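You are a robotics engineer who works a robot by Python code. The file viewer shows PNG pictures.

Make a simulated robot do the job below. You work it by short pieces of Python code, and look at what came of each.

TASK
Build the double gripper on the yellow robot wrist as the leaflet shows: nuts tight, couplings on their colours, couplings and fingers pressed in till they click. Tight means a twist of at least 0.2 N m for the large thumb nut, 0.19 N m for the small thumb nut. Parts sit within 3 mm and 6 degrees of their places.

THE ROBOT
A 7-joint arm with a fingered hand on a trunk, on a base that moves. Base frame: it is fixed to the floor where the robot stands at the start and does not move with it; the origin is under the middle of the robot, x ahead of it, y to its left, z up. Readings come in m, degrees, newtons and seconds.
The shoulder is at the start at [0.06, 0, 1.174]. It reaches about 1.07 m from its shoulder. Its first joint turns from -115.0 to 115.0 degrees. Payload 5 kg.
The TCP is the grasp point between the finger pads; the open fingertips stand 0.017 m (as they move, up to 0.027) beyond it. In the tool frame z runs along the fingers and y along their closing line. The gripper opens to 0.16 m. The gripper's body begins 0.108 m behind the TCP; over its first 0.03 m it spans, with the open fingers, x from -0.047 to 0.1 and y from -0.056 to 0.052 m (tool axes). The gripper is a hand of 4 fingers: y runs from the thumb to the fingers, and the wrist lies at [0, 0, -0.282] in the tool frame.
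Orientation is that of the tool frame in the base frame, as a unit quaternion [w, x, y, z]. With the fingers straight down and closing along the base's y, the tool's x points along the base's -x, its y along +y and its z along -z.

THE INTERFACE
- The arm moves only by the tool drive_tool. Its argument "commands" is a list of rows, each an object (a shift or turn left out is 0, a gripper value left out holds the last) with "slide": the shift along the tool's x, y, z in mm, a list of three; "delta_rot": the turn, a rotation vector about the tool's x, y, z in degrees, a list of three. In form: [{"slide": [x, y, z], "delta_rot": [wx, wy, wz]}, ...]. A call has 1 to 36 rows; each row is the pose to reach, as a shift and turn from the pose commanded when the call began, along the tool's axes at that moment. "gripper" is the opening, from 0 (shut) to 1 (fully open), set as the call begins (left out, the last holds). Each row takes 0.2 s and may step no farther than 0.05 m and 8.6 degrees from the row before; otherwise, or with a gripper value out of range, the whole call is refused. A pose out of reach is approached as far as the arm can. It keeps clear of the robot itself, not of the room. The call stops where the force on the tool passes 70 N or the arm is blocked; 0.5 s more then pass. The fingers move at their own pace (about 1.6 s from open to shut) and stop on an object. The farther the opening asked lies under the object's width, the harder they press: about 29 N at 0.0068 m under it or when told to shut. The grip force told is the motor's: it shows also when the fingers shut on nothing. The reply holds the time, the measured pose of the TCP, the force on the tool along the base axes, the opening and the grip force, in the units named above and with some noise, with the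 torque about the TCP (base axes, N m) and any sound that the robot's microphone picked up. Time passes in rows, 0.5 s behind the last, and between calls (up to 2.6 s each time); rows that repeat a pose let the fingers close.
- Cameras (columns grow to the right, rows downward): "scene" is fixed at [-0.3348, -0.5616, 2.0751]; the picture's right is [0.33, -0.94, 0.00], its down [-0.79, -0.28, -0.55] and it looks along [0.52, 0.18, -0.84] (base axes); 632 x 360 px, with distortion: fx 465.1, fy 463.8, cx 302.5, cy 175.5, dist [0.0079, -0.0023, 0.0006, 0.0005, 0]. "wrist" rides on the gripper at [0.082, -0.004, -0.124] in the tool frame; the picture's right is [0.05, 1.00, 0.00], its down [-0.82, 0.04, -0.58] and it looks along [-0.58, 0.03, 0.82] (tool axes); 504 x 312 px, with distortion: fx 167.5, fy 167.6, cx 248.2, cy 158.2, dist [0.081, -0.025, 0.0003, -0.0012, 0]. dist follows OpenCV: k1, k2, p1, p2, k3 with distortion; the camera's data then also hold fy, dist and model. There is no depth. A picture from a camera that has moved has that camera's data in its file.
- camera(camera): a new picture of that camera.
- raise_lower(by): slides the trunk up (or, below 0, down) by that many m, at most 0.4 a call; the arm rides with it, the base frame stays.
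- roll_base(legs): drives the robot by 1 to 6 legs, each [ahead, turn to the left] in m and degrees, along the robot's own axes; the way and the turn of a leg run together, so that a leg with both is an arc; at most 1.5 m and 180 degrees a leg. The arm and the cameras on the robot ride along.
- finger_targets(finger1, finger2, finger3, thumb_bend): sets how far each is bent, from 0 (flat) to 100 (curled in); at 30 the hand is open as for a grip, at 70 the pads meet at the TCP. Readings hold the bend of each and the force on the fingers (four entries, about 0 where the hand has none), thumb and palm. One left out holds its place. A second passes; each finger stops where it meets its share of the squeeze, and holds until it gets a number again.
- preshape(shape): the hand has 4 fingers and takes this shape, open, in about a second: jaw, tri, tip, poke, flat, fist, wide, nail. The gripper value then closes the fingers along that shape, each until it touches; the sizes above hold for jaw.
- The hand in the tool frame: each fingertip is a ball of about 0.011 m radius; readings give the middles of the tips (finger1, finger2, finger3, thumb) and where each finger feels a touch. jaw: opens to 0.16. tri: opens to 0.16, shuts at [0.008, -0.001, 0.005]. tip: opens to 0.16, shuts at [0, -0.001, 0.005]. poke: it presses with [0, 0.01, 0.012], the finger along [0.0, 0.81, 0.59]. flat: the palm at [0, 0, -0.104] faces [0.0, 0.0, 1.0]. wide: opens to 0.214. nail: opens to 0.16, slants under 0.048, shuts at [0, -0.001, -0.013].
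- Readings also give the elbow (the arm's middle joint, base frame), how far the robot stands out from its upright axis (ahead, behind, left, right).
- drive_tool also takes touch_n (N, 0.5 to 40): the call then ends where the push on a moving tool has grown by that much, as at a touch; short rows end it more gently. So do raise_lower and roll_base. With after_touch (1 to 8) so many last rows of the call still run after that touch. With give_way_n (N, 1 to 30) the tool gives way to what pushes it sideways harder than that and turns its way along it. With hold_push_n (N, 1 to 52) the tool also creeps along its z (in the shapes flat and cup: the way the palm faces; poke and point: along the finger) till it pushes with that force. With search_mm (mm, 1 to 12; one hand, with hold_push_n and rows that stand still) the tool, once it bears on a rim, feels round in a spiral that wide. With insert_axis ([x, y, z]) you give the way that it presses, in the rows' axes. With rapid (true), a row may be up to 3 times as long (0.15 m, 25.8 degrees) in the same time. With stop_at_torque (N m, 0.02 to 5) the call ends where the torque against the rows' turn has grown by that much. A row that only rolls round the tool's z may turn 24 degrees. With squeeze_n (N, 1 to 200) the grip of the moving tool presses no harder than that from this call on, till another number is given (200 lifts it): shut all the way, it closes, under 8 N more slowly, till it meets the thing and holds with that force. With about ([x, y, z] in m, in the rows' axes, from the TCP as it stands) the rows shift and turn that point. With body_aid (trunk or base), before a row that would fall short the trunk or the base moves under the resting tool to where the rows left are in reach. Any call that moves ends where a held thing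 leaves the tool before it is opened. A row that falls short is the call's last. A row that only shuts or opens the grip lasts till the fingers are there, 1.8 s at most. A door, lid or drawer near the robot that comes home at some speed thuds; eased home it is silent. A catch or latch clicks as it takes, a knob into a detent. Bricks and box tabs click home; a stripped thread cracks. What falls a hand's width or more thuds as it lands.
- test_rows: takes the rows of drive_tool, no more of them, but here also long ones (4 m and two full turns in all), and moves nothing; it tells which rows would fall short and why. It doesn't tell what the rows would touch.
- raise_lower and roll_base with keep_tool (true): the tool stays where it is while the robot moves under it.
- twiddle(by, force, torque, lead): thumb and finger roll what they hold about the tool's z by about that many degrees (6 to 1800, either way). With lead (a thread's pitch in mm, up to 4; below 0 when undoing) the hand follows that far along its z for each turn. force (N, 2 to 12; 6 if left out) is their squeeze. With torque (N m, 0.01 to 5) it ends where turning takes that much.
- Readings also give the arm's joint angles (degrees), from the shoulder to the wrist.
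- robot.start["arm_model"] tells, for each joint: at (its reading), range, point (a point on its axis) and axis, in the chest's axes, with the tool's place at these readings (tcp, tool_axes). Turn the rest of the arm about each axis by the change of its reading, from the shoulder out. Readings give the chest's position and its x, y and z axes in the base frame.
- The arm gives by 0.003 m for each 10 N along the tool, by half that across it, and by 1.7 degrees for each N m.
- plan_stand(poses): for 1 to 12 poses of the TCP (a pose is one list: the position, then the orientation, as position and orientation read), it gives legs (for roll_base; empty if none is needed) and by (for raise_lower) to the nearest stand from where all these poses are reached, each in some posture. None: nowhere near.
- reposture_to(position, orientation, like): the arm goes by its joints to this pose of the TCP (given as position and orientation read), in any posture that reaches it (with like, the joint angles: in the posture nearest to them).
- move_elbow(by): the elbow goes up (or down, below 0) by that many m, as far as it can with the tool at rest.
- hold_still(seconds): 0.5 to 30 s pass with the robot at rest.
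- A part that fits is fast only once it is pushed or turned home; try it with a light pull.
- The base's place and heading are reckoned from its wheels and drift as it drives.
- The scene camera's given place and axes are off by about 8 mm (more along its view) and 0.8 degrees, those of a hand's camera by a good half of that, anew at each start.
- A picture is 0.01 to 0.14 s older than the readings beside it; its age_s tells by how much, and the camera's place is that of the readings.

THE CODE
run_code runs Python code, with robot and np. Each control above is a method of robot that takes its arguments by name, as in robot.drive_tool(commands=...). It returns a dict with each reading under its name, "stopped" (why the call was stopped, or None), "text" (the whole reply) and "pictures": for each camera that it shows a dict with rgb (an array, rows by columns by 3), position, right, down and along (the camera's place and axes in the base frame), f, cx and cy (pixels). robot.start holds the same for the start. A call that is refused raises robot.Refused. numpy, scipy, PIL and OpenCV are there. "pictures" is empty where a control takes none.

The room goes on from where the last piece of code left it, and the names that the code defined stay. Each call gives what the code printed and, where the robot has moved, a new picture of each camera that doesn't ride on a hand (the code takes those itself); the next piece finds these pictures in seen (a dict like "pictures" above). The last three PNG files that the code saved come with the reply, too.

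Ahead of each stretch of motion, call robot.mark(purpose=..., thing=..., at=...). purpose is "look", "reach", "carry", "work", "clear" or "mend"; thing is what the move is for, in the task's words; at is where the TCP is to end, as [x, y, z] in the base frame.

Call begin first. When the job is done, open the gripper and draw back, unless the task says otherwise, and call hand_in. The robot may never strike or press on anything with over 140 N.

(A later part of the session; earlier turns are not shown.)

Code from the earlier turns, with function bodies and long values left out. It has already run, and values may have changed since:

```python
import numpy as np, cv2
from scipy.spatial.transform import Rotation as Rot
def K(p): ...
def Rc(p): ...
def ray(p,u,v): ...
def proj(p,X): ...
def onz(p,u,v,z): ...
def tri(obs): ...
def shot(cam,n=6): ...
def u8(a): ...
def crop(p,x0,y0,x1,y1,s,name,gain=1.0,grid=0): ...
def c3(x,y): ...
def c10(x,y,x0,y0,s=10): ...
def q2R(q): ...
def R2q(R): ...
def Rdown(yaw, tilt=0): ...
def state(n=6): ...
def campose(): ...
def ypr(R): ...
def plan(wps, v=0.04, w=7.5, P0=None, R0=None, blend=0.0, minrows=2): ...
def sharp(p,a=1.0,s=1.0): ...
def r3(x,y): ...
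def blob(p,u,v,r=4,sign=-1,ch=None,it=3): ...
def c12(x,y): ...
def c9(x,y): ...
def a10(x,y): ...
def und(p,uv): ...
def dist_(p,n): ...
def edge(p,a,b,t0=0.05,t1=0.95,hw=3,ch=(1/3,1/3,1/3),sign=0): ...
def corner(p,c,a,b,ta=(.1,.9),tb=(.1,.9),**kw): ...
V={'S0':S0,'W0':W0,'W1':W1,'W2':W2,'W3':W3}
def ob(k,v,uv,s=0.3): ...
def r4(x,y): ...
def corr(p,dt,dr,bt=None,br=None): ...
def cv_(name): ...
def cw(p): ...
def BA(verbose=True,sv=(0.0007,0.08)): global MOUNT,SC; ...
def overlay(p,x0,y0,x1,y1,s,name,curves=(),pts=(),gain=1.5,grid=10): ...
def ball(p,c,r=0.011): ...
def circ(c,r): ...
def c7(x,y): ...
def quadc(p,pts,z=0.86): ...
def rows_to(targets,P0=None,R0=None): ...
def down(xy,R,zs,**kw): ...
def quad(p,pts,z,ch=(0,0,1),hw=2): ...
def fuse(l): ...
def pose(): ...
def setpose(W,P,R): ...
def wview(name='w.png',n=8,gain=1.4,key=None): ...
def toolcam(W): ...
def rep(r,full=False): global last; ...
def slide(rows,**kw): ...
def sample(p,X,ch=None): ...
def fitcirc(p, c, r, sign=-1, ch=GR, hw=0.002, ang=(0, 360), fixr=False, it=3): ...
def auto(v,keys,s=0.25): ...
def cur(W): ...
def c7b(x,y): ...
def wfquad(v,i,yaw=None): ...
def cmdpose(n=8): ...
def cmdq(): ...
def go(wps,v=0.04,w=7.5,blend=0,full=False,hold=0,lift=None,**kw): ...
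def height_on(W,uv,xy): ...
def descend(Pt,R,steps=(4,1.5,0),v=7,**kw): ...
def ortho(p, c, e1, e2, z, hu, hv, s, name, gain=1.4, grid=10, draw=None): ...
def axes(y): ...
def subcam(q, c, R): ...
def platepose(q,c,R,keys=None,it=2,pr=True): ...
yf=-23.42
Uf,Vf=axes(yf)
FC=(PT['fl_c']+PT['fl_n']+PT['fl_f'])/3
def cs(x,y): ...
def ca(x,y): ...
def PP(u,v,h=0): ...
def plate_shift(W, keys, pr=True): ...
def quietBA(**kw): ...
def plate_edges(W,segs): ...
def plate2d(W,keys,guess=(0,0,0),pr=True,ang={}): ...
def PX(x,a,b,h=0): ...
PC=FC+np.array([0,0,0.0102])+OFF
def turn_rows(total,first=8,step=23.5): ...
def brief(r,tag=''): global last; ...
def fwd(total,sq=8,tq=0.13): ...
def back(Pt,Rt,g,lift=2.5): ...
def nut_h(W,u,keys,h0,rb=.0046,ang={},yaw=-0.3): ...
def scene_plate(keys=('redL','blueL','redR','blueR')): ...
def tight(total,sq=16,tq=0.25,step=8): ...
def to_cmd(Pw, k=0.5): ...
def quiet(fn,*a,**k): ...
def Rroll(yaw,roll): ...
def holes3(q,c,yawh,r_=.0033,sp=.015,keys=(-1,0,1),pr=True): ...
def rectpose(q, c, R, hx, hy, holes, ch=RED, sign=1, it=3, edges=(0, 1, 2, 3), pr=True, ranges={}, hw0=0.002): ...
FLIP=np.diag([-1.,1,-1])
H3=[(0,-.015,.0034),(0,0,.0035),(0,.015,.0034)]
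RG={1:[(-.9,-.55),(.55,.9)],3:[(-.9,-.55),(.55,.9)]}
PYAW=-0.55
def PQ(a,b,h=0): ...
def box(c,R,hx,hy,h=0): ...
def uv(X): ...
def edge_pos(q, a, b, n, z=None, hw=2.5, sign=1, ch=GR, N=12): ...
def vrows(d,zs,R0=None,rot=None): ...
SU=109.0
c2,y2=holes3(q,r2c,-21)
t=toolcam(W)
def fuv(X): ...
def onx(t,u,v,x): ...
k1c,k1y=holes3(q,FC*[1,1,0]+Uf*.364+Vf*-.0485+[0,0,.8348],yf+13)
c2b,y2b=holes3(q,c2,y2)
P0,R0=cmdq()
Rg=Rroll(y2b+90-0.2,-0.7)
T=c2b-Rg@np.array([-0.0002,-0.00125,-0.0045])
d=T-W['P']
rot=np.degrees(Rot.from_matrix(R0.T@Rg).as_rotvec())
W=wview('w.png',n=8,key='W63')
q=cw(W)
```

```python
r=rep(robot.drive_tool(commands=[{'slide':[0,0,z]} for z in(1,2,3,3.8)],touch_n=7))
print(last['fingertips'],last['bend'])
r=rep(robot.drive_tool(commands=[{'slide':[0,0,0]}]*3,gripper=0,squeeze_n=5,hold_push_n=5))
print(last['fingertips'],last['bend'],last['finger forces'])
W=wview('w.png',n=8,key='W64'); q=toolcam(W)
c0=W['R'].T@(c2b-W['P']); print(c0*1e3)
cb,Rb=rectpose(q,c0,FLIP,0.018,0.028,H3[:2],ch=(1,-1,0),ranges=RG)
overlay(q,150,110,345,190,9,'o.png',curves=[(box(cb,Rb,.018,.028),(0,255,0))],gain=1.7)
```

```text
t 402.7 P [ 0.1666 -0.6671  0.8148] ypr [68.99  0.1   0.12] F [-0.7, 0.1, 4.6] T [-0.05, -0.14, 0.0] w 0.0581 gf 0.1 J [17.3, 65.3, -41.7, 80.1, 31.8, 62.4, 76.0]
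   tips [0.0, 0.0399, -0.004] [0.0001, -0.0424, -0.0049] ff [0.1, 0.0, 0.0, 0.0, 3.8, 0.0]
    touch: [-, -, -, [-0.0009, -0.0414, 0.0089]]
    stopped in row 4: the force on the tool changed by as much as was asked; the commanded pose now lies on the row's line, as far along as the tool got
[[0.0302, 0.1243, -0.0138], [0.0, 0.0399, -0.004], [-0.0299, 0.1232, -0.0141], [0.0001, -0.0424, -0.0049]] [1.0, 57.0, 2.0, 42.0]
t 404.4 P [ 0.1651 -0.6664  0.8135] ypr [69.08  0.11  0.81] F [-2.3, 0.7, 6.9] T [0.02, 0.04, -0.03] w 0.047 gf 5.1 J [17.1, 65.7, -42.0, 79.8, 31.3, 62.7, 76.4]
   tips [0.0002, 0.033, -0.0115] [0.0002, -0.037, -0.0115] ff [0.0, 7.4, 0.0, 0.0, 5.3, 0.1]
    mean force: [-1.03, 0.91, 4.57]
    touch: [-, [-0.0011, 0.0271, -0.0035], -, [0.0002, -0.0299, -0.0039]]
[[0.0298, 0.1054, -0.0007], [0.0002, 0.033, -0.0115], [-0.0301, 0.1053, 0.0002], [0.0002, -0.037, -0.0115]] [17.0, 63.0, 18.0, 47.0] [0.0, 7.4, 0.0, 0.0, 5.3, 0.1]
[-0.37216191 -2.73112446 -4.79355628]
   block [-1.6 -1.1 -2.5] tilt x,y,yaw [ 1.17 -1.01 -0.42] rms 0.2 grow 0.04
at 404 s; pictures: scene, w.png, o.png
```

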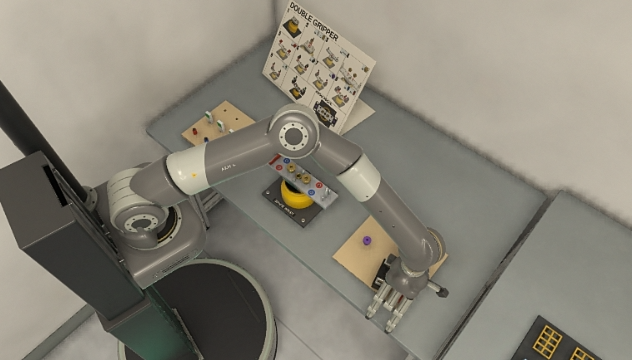

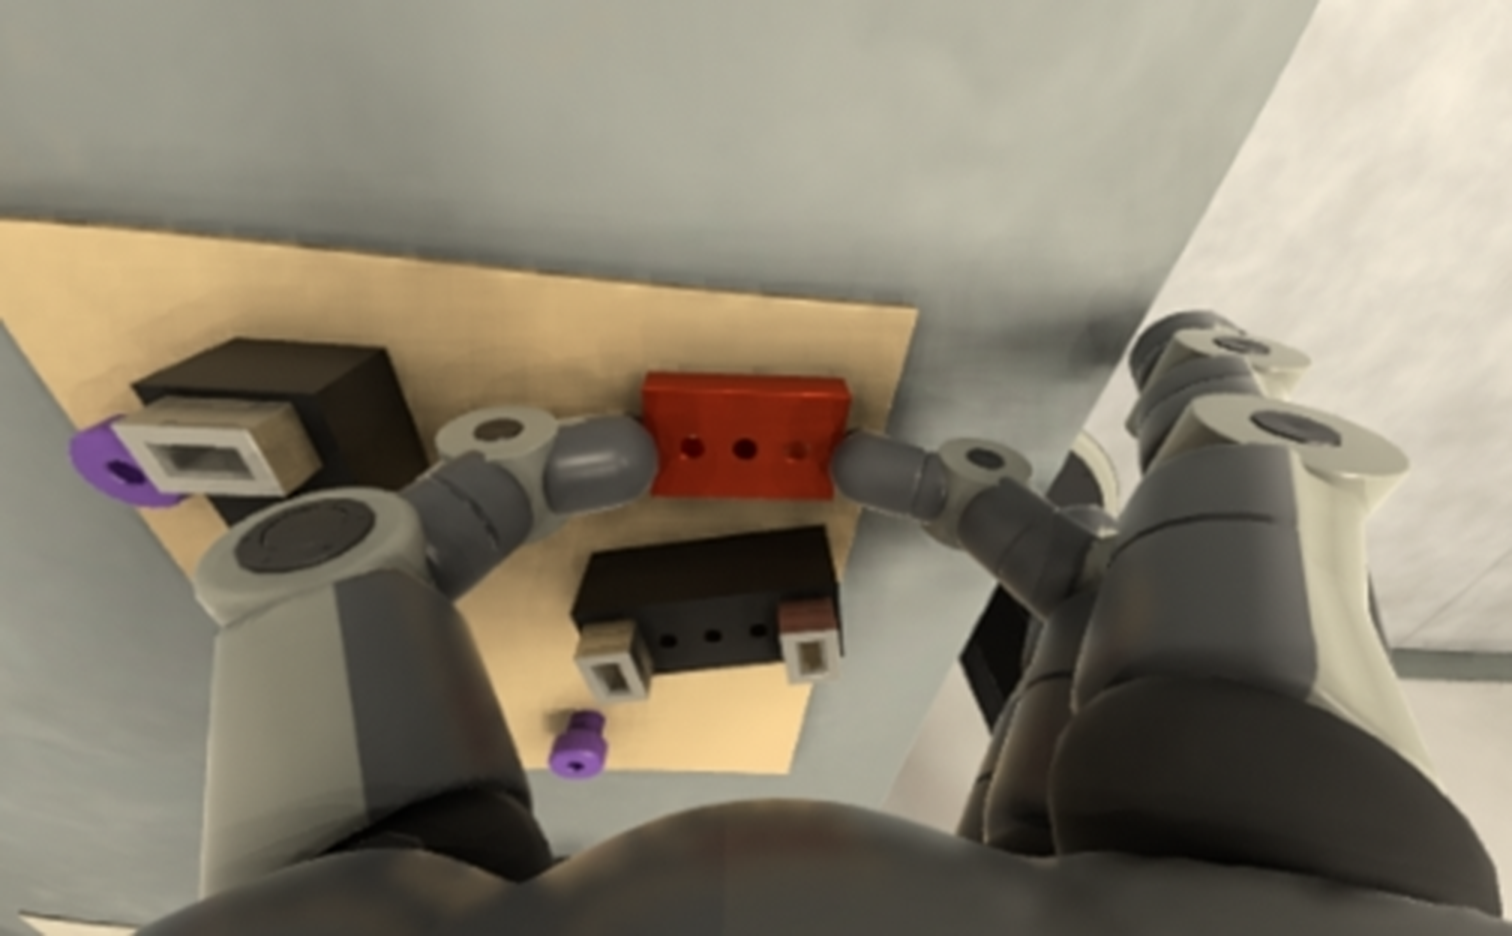

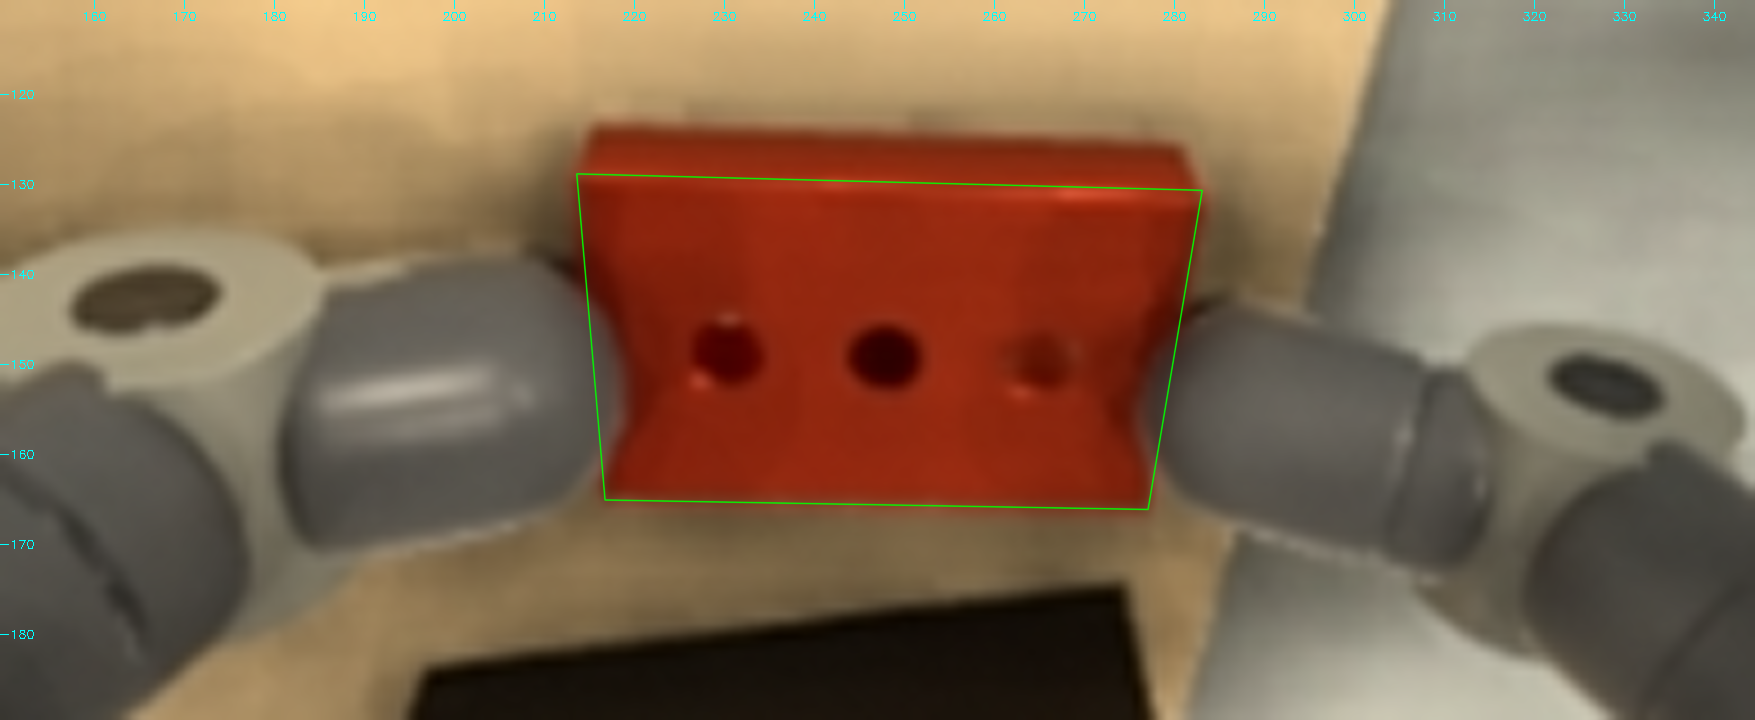

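```python
for key in ['W62','W63','W64']:
    W=V[key]; q=cw(W)
    C0=FC*[1,1,0]+[0,0,.8062]; TP=lambda u,v:C0+Uf*u/1e3+Vf*v/1e3
    e1=edge_pos(q,TP(465,-85),TP(465,40),Uf,hw=8,sign=-1,ch=(1,0,-1),N=30); e2=edge_pos(q,TP(435,-96),TP(460,-96),Vf,hw=8,sign=1,ch=(1,0,-1)); e3=edge_pos(q,TP(230,-96),TP(320,-96),Vf,hw=8,sign=1,ch=(1,0,-1))
    c,yy=holes3(q,c2b,y2b,pr=False)
    print(key,'right',np.round(e1,1),'near',np.round(e2,1),np.round(e3,1),'spacer',fuv(c).round(1),round(yy-yf,1),'TCP',fuv(W['P']).round(1))
ortho(cw(V['W64']),TP(440,-70),Uf,Vf,.8062,70,70,7,'o.png',gain=1.3)
```

```text
W62 right [1.  0.5] near [-0.6 -0. ] [ 0.  -5.8] spacer [426.2 -51.9 818.3] 2.8 TCP [427.5 -52.2 835.1]
W63 right [1.4 0.2] near [-0.2 -0. ] [ 0.4 -4.3] spacer [426.5 -51.4 818.3] 2.6 TCP [427.  -52.5 814.4]
W64 right [0.8 0.2] near [-0.2  0.2] [ 0.5 -2. ] spacer [426.  -53.6 818.3] 2.5 TCP [426.7 -54.7 813.5]
at 404 s; pictures: o.png
```

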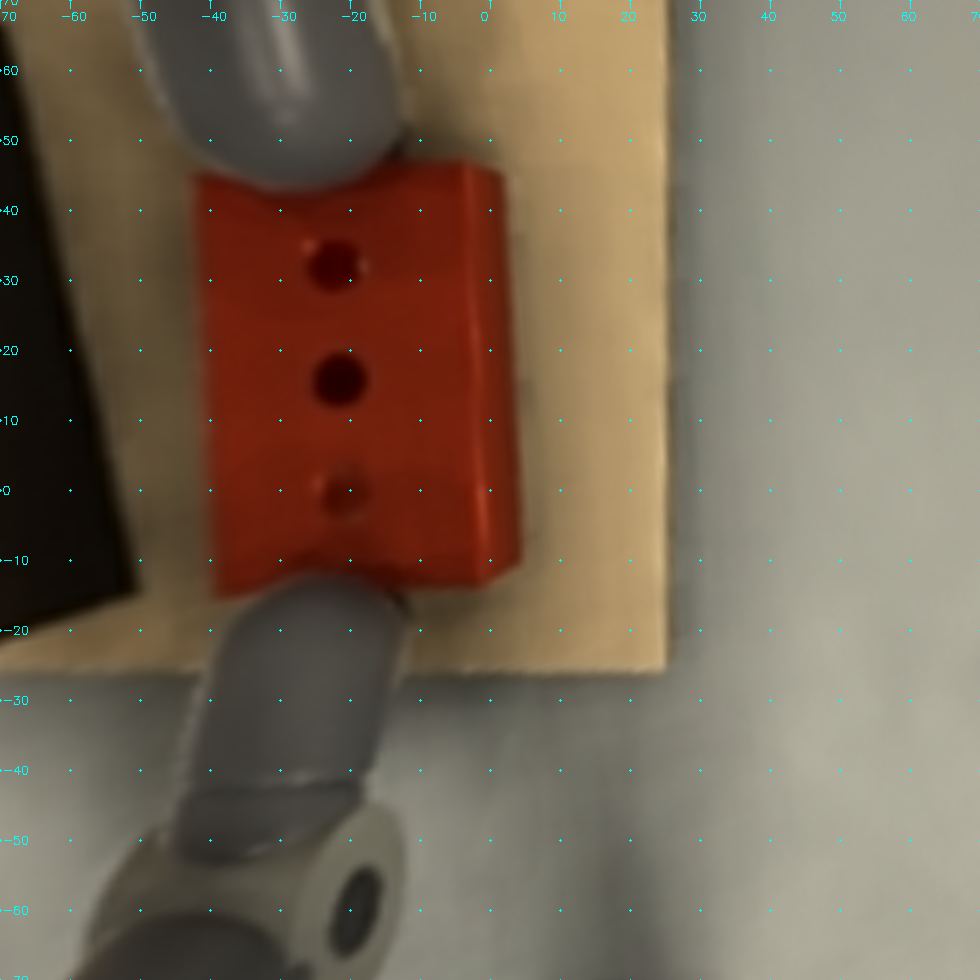

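```python
W=V['W64']; P0,R0=cmdq(); print(P0,ypr(R0))
d=Uf*(455.8-426.0)/1e3+Vf*(-77.2+53.6)/1e3
Rg=Rot.from_euler('z',-35.5,degrees=True).as_matrix()@R0
robot.mark(purpose='mend',thing='second red spacer',at=[float(x) for x in (P0+d)])
rows=plan([(P0+d,Rg)],0.006,4.5,P0,R0)
print(len(rows),robot.test_rows(commands=rows)['text'][:60])
r=rep(robot.drive_tool(commands=rows,hold_push_n=5))
print(last['fingertips'],last['bend'],last['finger forces'])
W=wview('w.png',n=8,key='W65'); q=cw(W)
c,yy=holes3(q,c2b+d,y2b-35.5,pr=False); print(fuv(c).round(1),yy-yf)
ortho(q,TP(440,-70),Uf,Vf,.8062,70,70,7,'o.png',gain=1.3)
```

```text
[ 0.16595227 -0.66629465  0.8116697 ] [69.22  0.13  0.57]
10 every row is in reach
fingertips at the last pose, as now be
t 406.9 P [ 0.1327 -0.6844  0.8143] ypr [33.87  0.16  0.58] F [0.7, 1.3, 5.8] T [-0.03, -0.01, 0.04] w 0.0465 gf 5.5 J [17.7, 70.5, -49.4, 76.3, 36.9, 69.3, 104.0]
   tips [0.0002, 0.033, -0.0115] [0.0002, -0.037, -0.0115] ff [0.1, 6.0, 0.0, 0.1, 5.8, 0.0]
    touch: [-, [-0.0012, 0.0276, -0.0019], -, [0.0005, -0.0294, -0.0024]]
[[0.0301, 0.1041, -0.0002], [0.0002, 0.033, -0.0115], [-0.0293, 0.1045, -0.0001], [0.0002, -0.037, -0.0115]] [19.0, 63.0, 19.0, 46.0] [0.1, 6.0, 0.0, 0.1, 5.8, 0.0]
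[455.6 -75.6 818.3] -31.50006523425772
at 407 s; pictures: scene, w.png, o.png
```

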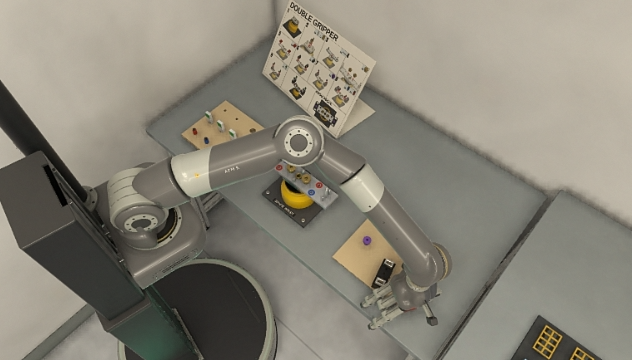

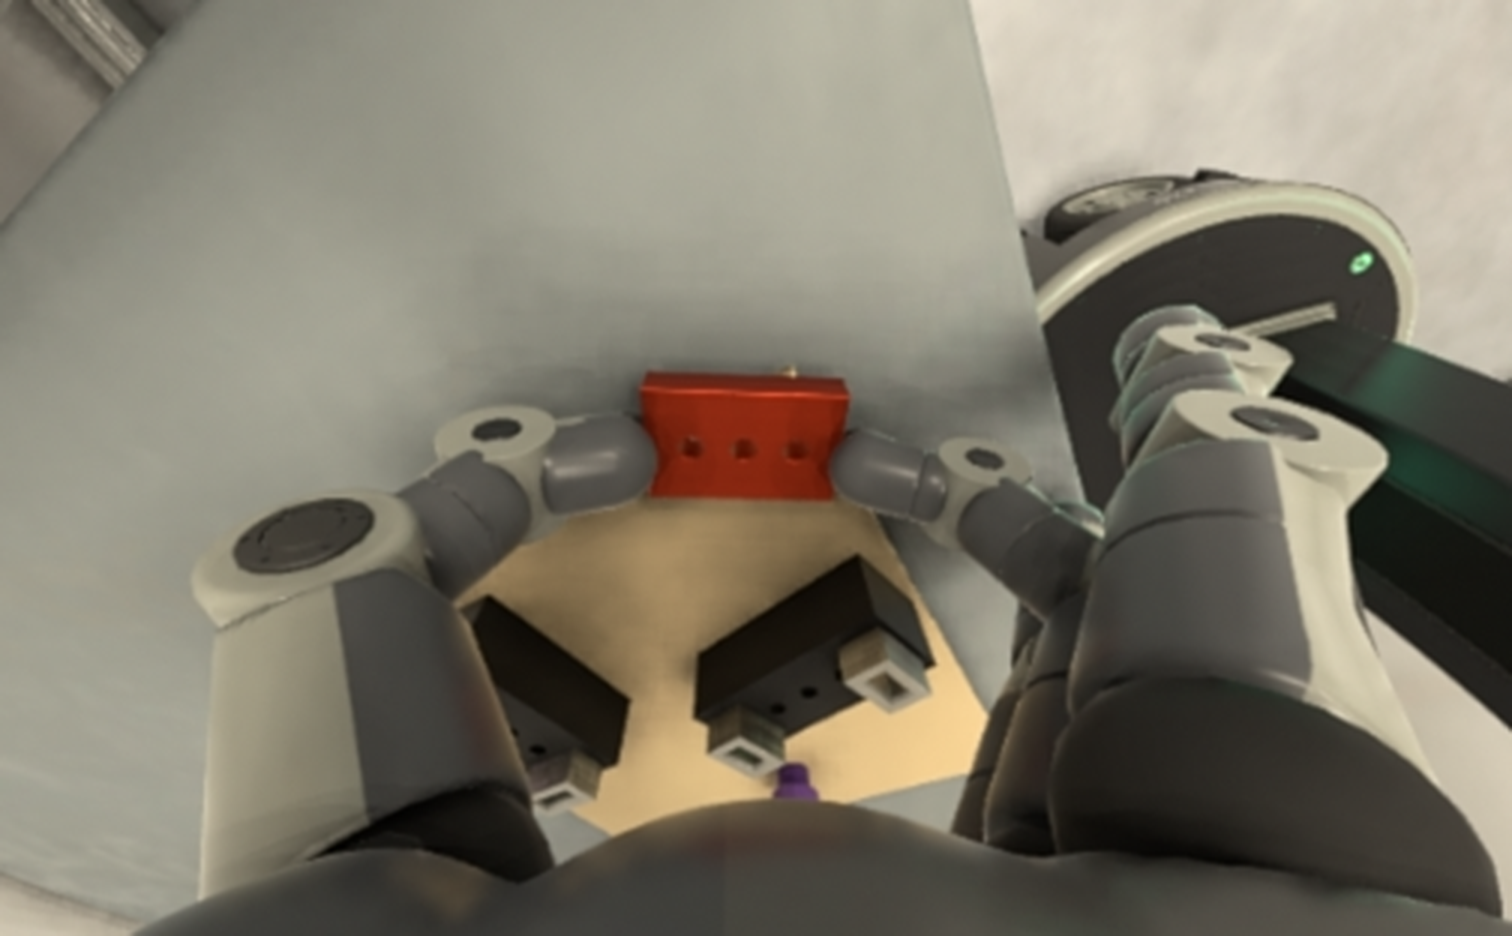

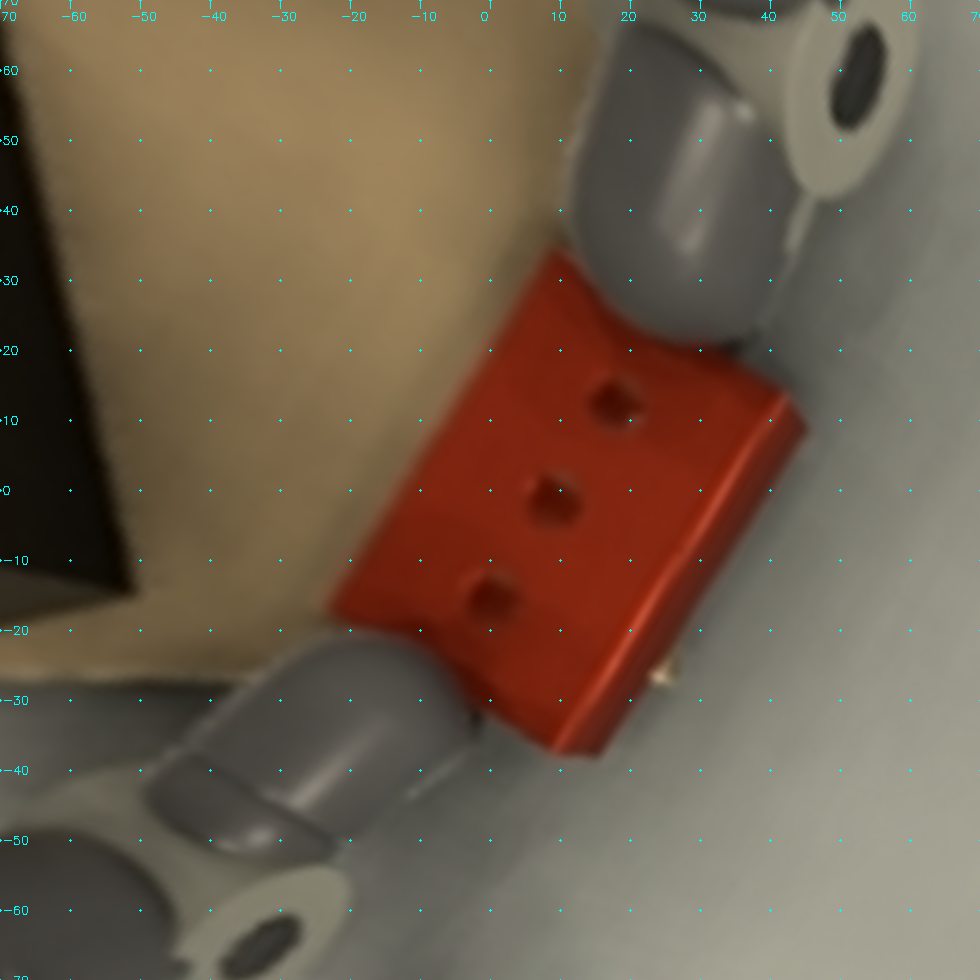

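```python
r=rep(robot.drive_tool(commands=vrows(np.zeros(3),[-3,-9,-16,-21,-24]),gripper=0.40))
r=rep(robot.preshape(shape='tip'))
W=wview('w.png',n=8,key='W66'); q=cw(W)
c3,y3=holes3(q,c,yy); print(fuv(c3).round(1),y3-yf)
cb,Rb=rectpose(q,c3,Rot.from_euler('z',y3-90,degrees=True).as_matrix(),0.018,0.028,[],ch=(1,-1,0))
ortho(q,TP(440,-70),Uf,Vf,.8183,70,70,7,'o.png',gain=1.3,draw=[(box(c3,Rot.from_euler('z',y3-90,degrees=True).as_matrix(),.018,.028),(0,255,0))])
```

```text
t 408.4 P [ 0.1322 -0.6846  0.8351] ypr [33.84  0.09  0.65] F [-0.3, -0.2, -0.6] T [0.0, 0.01, 0.01] w 0.0635 gf 0.0 J [17.3, 68.6, -50.2, 76.8, 35.2, 71.0, 103.8]
   tips [0.0002, 0.0429, 0.0009] [-0.0004, -0.0439, -0.002] ff [0.0, 0.0, 0.0, 0.1, 0.0, 0.1]
t 409.3 P [ 0.1324 -0.6848  0.8358] ypr [33.84  0.12  0.69] F [0.5, 0.1, 0.3] T [0.02, -0.03, -0.03] w 0.1596 gf 0.1 J [17.3, 68.6, -50.2, 76.8, 35.1, 71.1, 103.8]
   tips [0.0002, 0.09, 0.0059] [0.0002, -0.0912, 0.0055] ff [0.0, 0.1, 0.1, 0.0, 0.0, 0.1]
   hole [ 0.1258 -0.6726  0.8183] 3.21 0.32
   hole [ 0.1344 -0.6849  0.8183] 3.2 0.36
   hole [ 0.1427 -0.6975  0.8183] 3.25 0.27
   centre [ 0.1343 -0.685   0.8183] dir -55.79 span 0.03
[456.  -75.6 818.3] -32.37438575669548
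   block [ 134.3 -685.6  817.8] tilt x,y,yaw [-178.96   -2.28   34.13] rms 0.11 grow -0.03
at 409 s; pictures: scene, w.png, o.png
```

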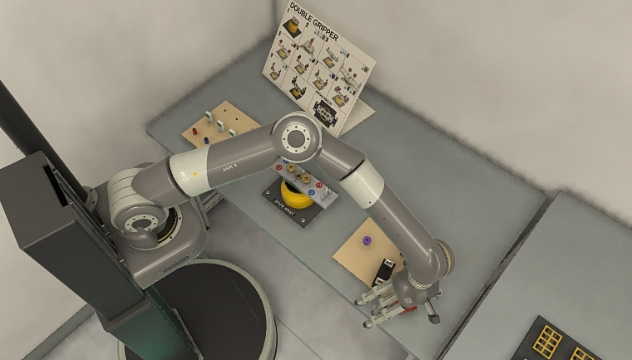

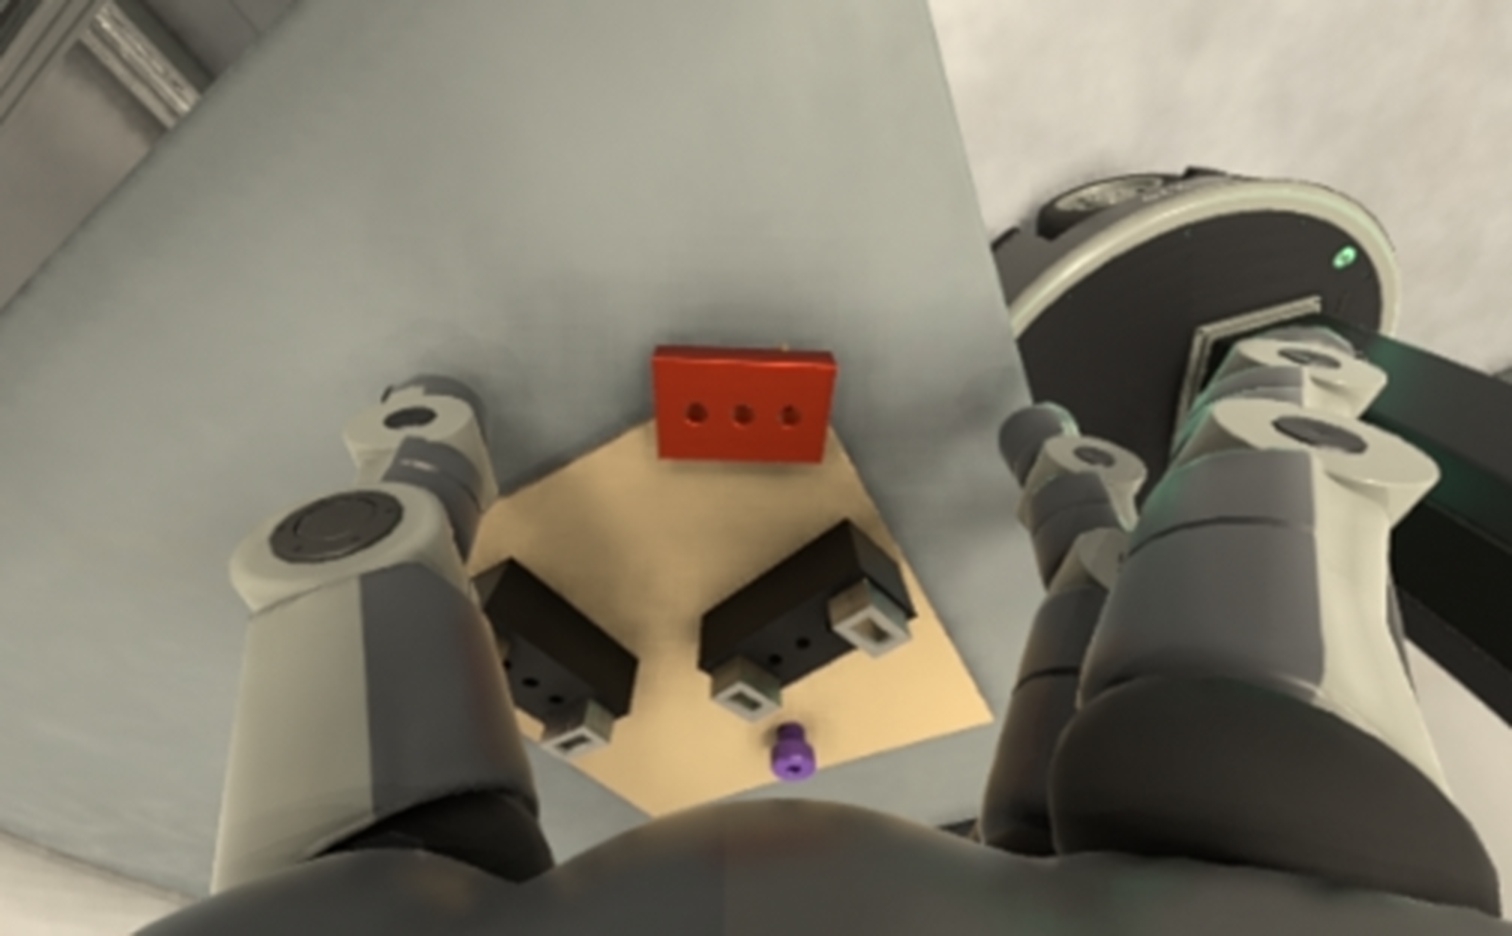

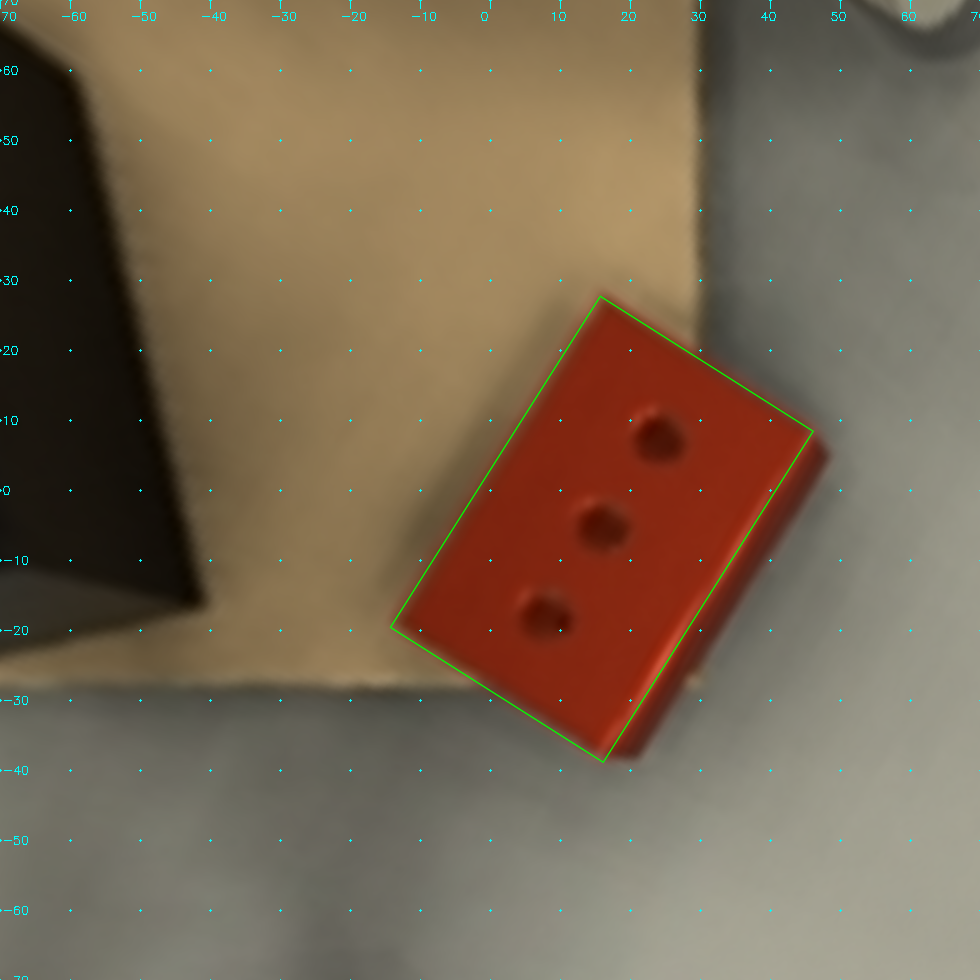

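```python
W=V['W66']; P0,R0=cmdq()
Rg=Rroll(y3+90-0.2,-0.9)
c3m=(c3+cb)/2; c3m[2]=c3[2]
T=c3m-Rg@np.array([-0.0003,-0.0015,0.003]); d=T-W['P']; d[2]=0; print(d*1e3)
rot=np.degrees(Rot.from_matrix(R0.T@Rg).as_rotvec())
robot.mark(purpose='reach',thing='second red spacer',at=[float(T[0]),float(T[1]),0.821])
r=rep(robot.drive_tool(commands=vrows(d,[0.5,2,4,6.5,9,11,12.5,14,15,16,17,18],R0,rot),gripper=0.40,touch_n=2.5))
if last['position'][2]<0.8235:
    r=rep(robot.drive_tool(commands=[{'slide':[0,0,0]}]*2,gripper=0,squeeze_n=7))
print(last['fingertips'],last['bend'],last['finger forces'])
W=wview('w.png',n=8,key='W67'); q=toolcam(W)
c0=W['R'].T@(c3-W['P']); print(c0*1e3)
cb2,Rb2=rectpose(q,c0,FLIP,0.018,0.028,H3,ch=(1,-1,0),ranges=RG)
overlay(q,150,110,345,190,9,'o.png',curves=[(box(cb2,Rb2,.018,.028),(0,255,0))],gain=1.7)
```

```text
[0.87110416 0.51057607 0.        ]
t 412.0 P [ 0.1326 -0.6848  0.8186] ypr [33.83  0.06  1.01] F [1.8, -1.1, 1.9] T [-0.1, -0.05, -0.01] w 0.063 gf 0.1 J [17.8, 70.2, -49.5, 76.0, 35.9, 70.3, 104.2]
   tips [0.0002, 0.0397, 0.0059] [-0.0001, -0.0455, 0.0038] ff [0.0, 0.1, 0.0, 0.1, 1.9, 0.1]
    touch: [-, -, -, [-0.0004, -0.0516, 0.0179]]
t 413.3 P [ 0.1326 -0.6846  0.8184] ypr [3.382e+01 1.000e-02 9.500e-01] F [0.9, -0.4, 2.1] T [-0.06, -0.08, 0.0] w 0.0521 gf 6.8 J [17.8, 70.1, -49.5, 76.1, 36.0, 70.2, 104.1]
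   tips [0.0002, 0.0343, 0.0059] [0.0004, -0.0406, 0.0044] ff [0.0, 5.8, 0.0, 0.1, 8.2, 0.1]
    mean force: [0.28, -0.89, 2.34]
    touch: [-, [-0.0009, 0.0264, 0.0068], -, [0.0, -0.0338, 0.0081]]
[[0.0296, 0.1145, -0.0087], [0.0002, 0.0343, 0.0059], [-0.0301, 0.1146, -0.0083], [0.0004, -0.0406, 0.0044]] [10.0, 58.0, 10.0, 56.0] [0.0, 5.8, 0.0, 0.1, 8.2, 0.1]
[-1.13755315 -1.28402648  0.07029206]
   block [-0.8 -2.   1.3] tilt x,y,yaw [ 1.29 -0.4  -0.2 ] rms 0.17 grow 0.12
at 413 s; pictures: scene, w.png, o.png
```

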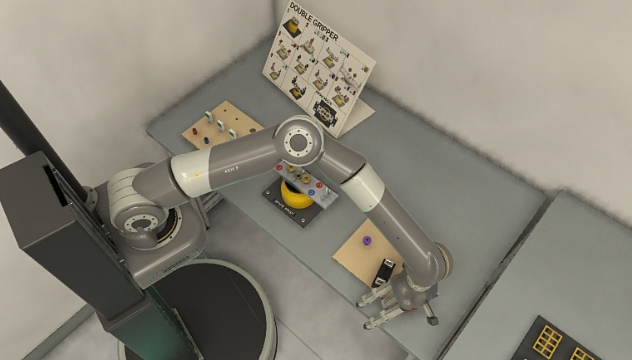

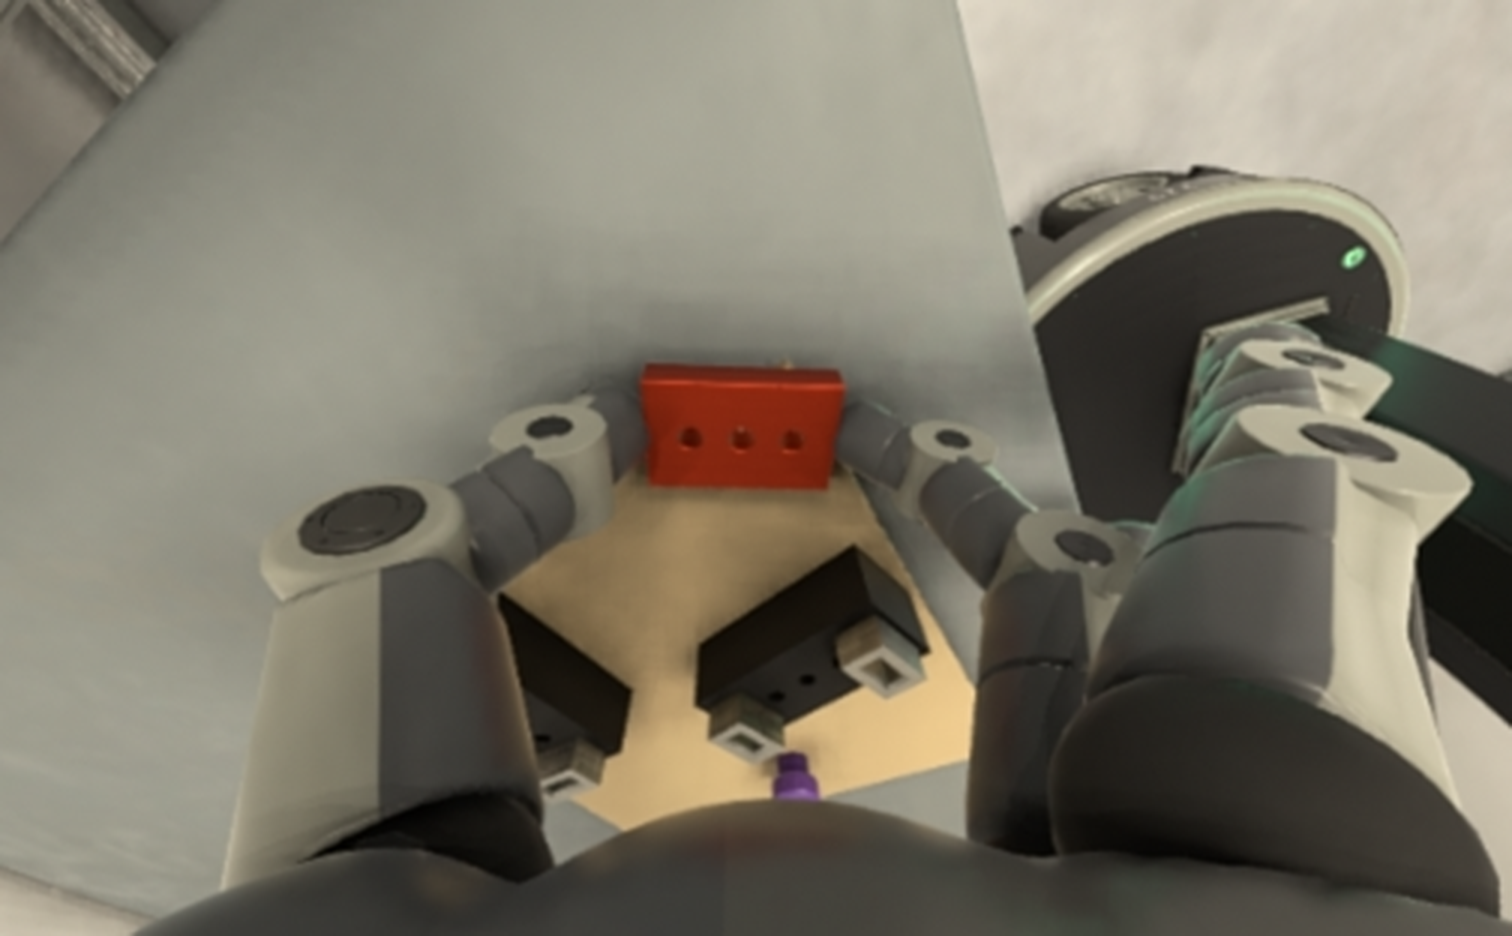

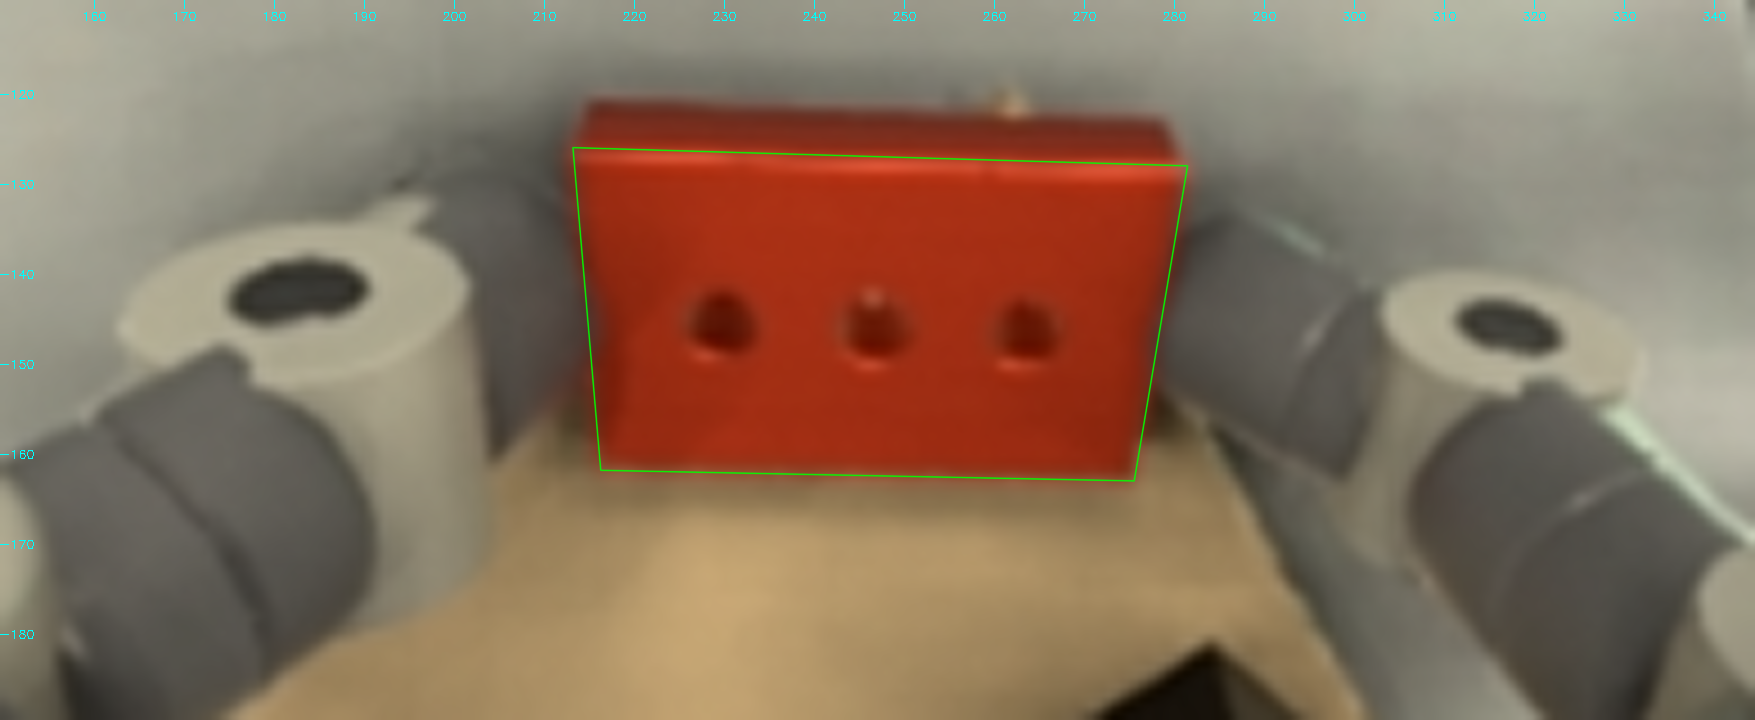

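```python
P0,R0=cmdq()
Rt=Rroll(yf+PYAW+90-0.2,-1.0)
T=PQ(SU,0,60)-Rt@np.array([-0.0008,-0.002,0.0132])
robot.mark(purpose='carry',thing='second red spacer',at=[float(T[0]),float(T[1]),0.9235])
A=P0+(T-P0)*0.06; A[2]=0.90
B=P0+(T-P0)*0.55; B[2]=0.992
C=P0+(T-P0)*0.93; C[2]=0.997
r=go([(A,Rroll(36,-1)),(B,Rroll(54,-1)),(C,Rt),(T,Rt)],v=0.028,w=4,blend=2,lift=[3,10,22])
W=wview('w.png',key='W68'); q=toolcam(W)
cb,Rb=rectpose(q,cb2,FLIP,0.018,0.028,[],ch=(1,-.6,-.4),ranges=RG)
overlay(q,180,80,320,200,9,'o.png',curves=[(box(cb2,Rb2,.018,.028),(0,255,0))],gain=1.6)
q=cw(W)
dr=[(circ(PQ(SU,v_),0.003),(0,255,0)) for v_ in(-15,0,15)]+[(np.array([PQ(80,29),PQ(131,29),PQ(131,-29),PQ(80,-29)]),(255,0,255))]
ortho(q,PP(110,0),Uf,Vf,PC[2],30,36,14,'o2.png',draw=dr,gain=1.1)
print('end',np.round(edge_pos(q,PQ(131,-24),PQ(131,24),Uf,sign=-1,hw=3),2),'far',np.round(edge_pos(q,PQ(128,29),PQ(110,29),Vf,sign=-1,hw=3),2),'near',np.round(edge_pos(q,PQ(128,-29),PQ(110,-29),Vf,hw=3),2))
```

```text
t 417.9 P [ 0.3397 -0.3976  0.983 ] ypr [65.53 -0.11  1.07] F [0.4, 0.0, -0.2] T [0.05, 0.02, 0.02] w 0.0511 gf 6.7 J [-34.1, 34.0, -59.8, 116.4, 20.6, 61.1, 105.7]
   tips [0.0003, 0.0352, 0.0057] [0.0004, -0.0406, 0.0044] ff [0.0, 6.1, 0.0, 0.0, 6.0, 0.0]
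    touch: [-, [0.0004, 0.0273, 0.0063], -, [0.0001, -0.0292, 0.0039]]
    err to target (mm) [ 0.8 -1.8 -0.7]
   block [ 0.8 -1.8 -0.7] tilt x,y,yaw [ 4.72 -0.85  1.25] rms 0.12 grow -0.21
end [2.06 0.65] far [0.45 0.35] near [0.22 0.09]
at 418 s; pictures: scene, w.png, o.png, o2.png
```

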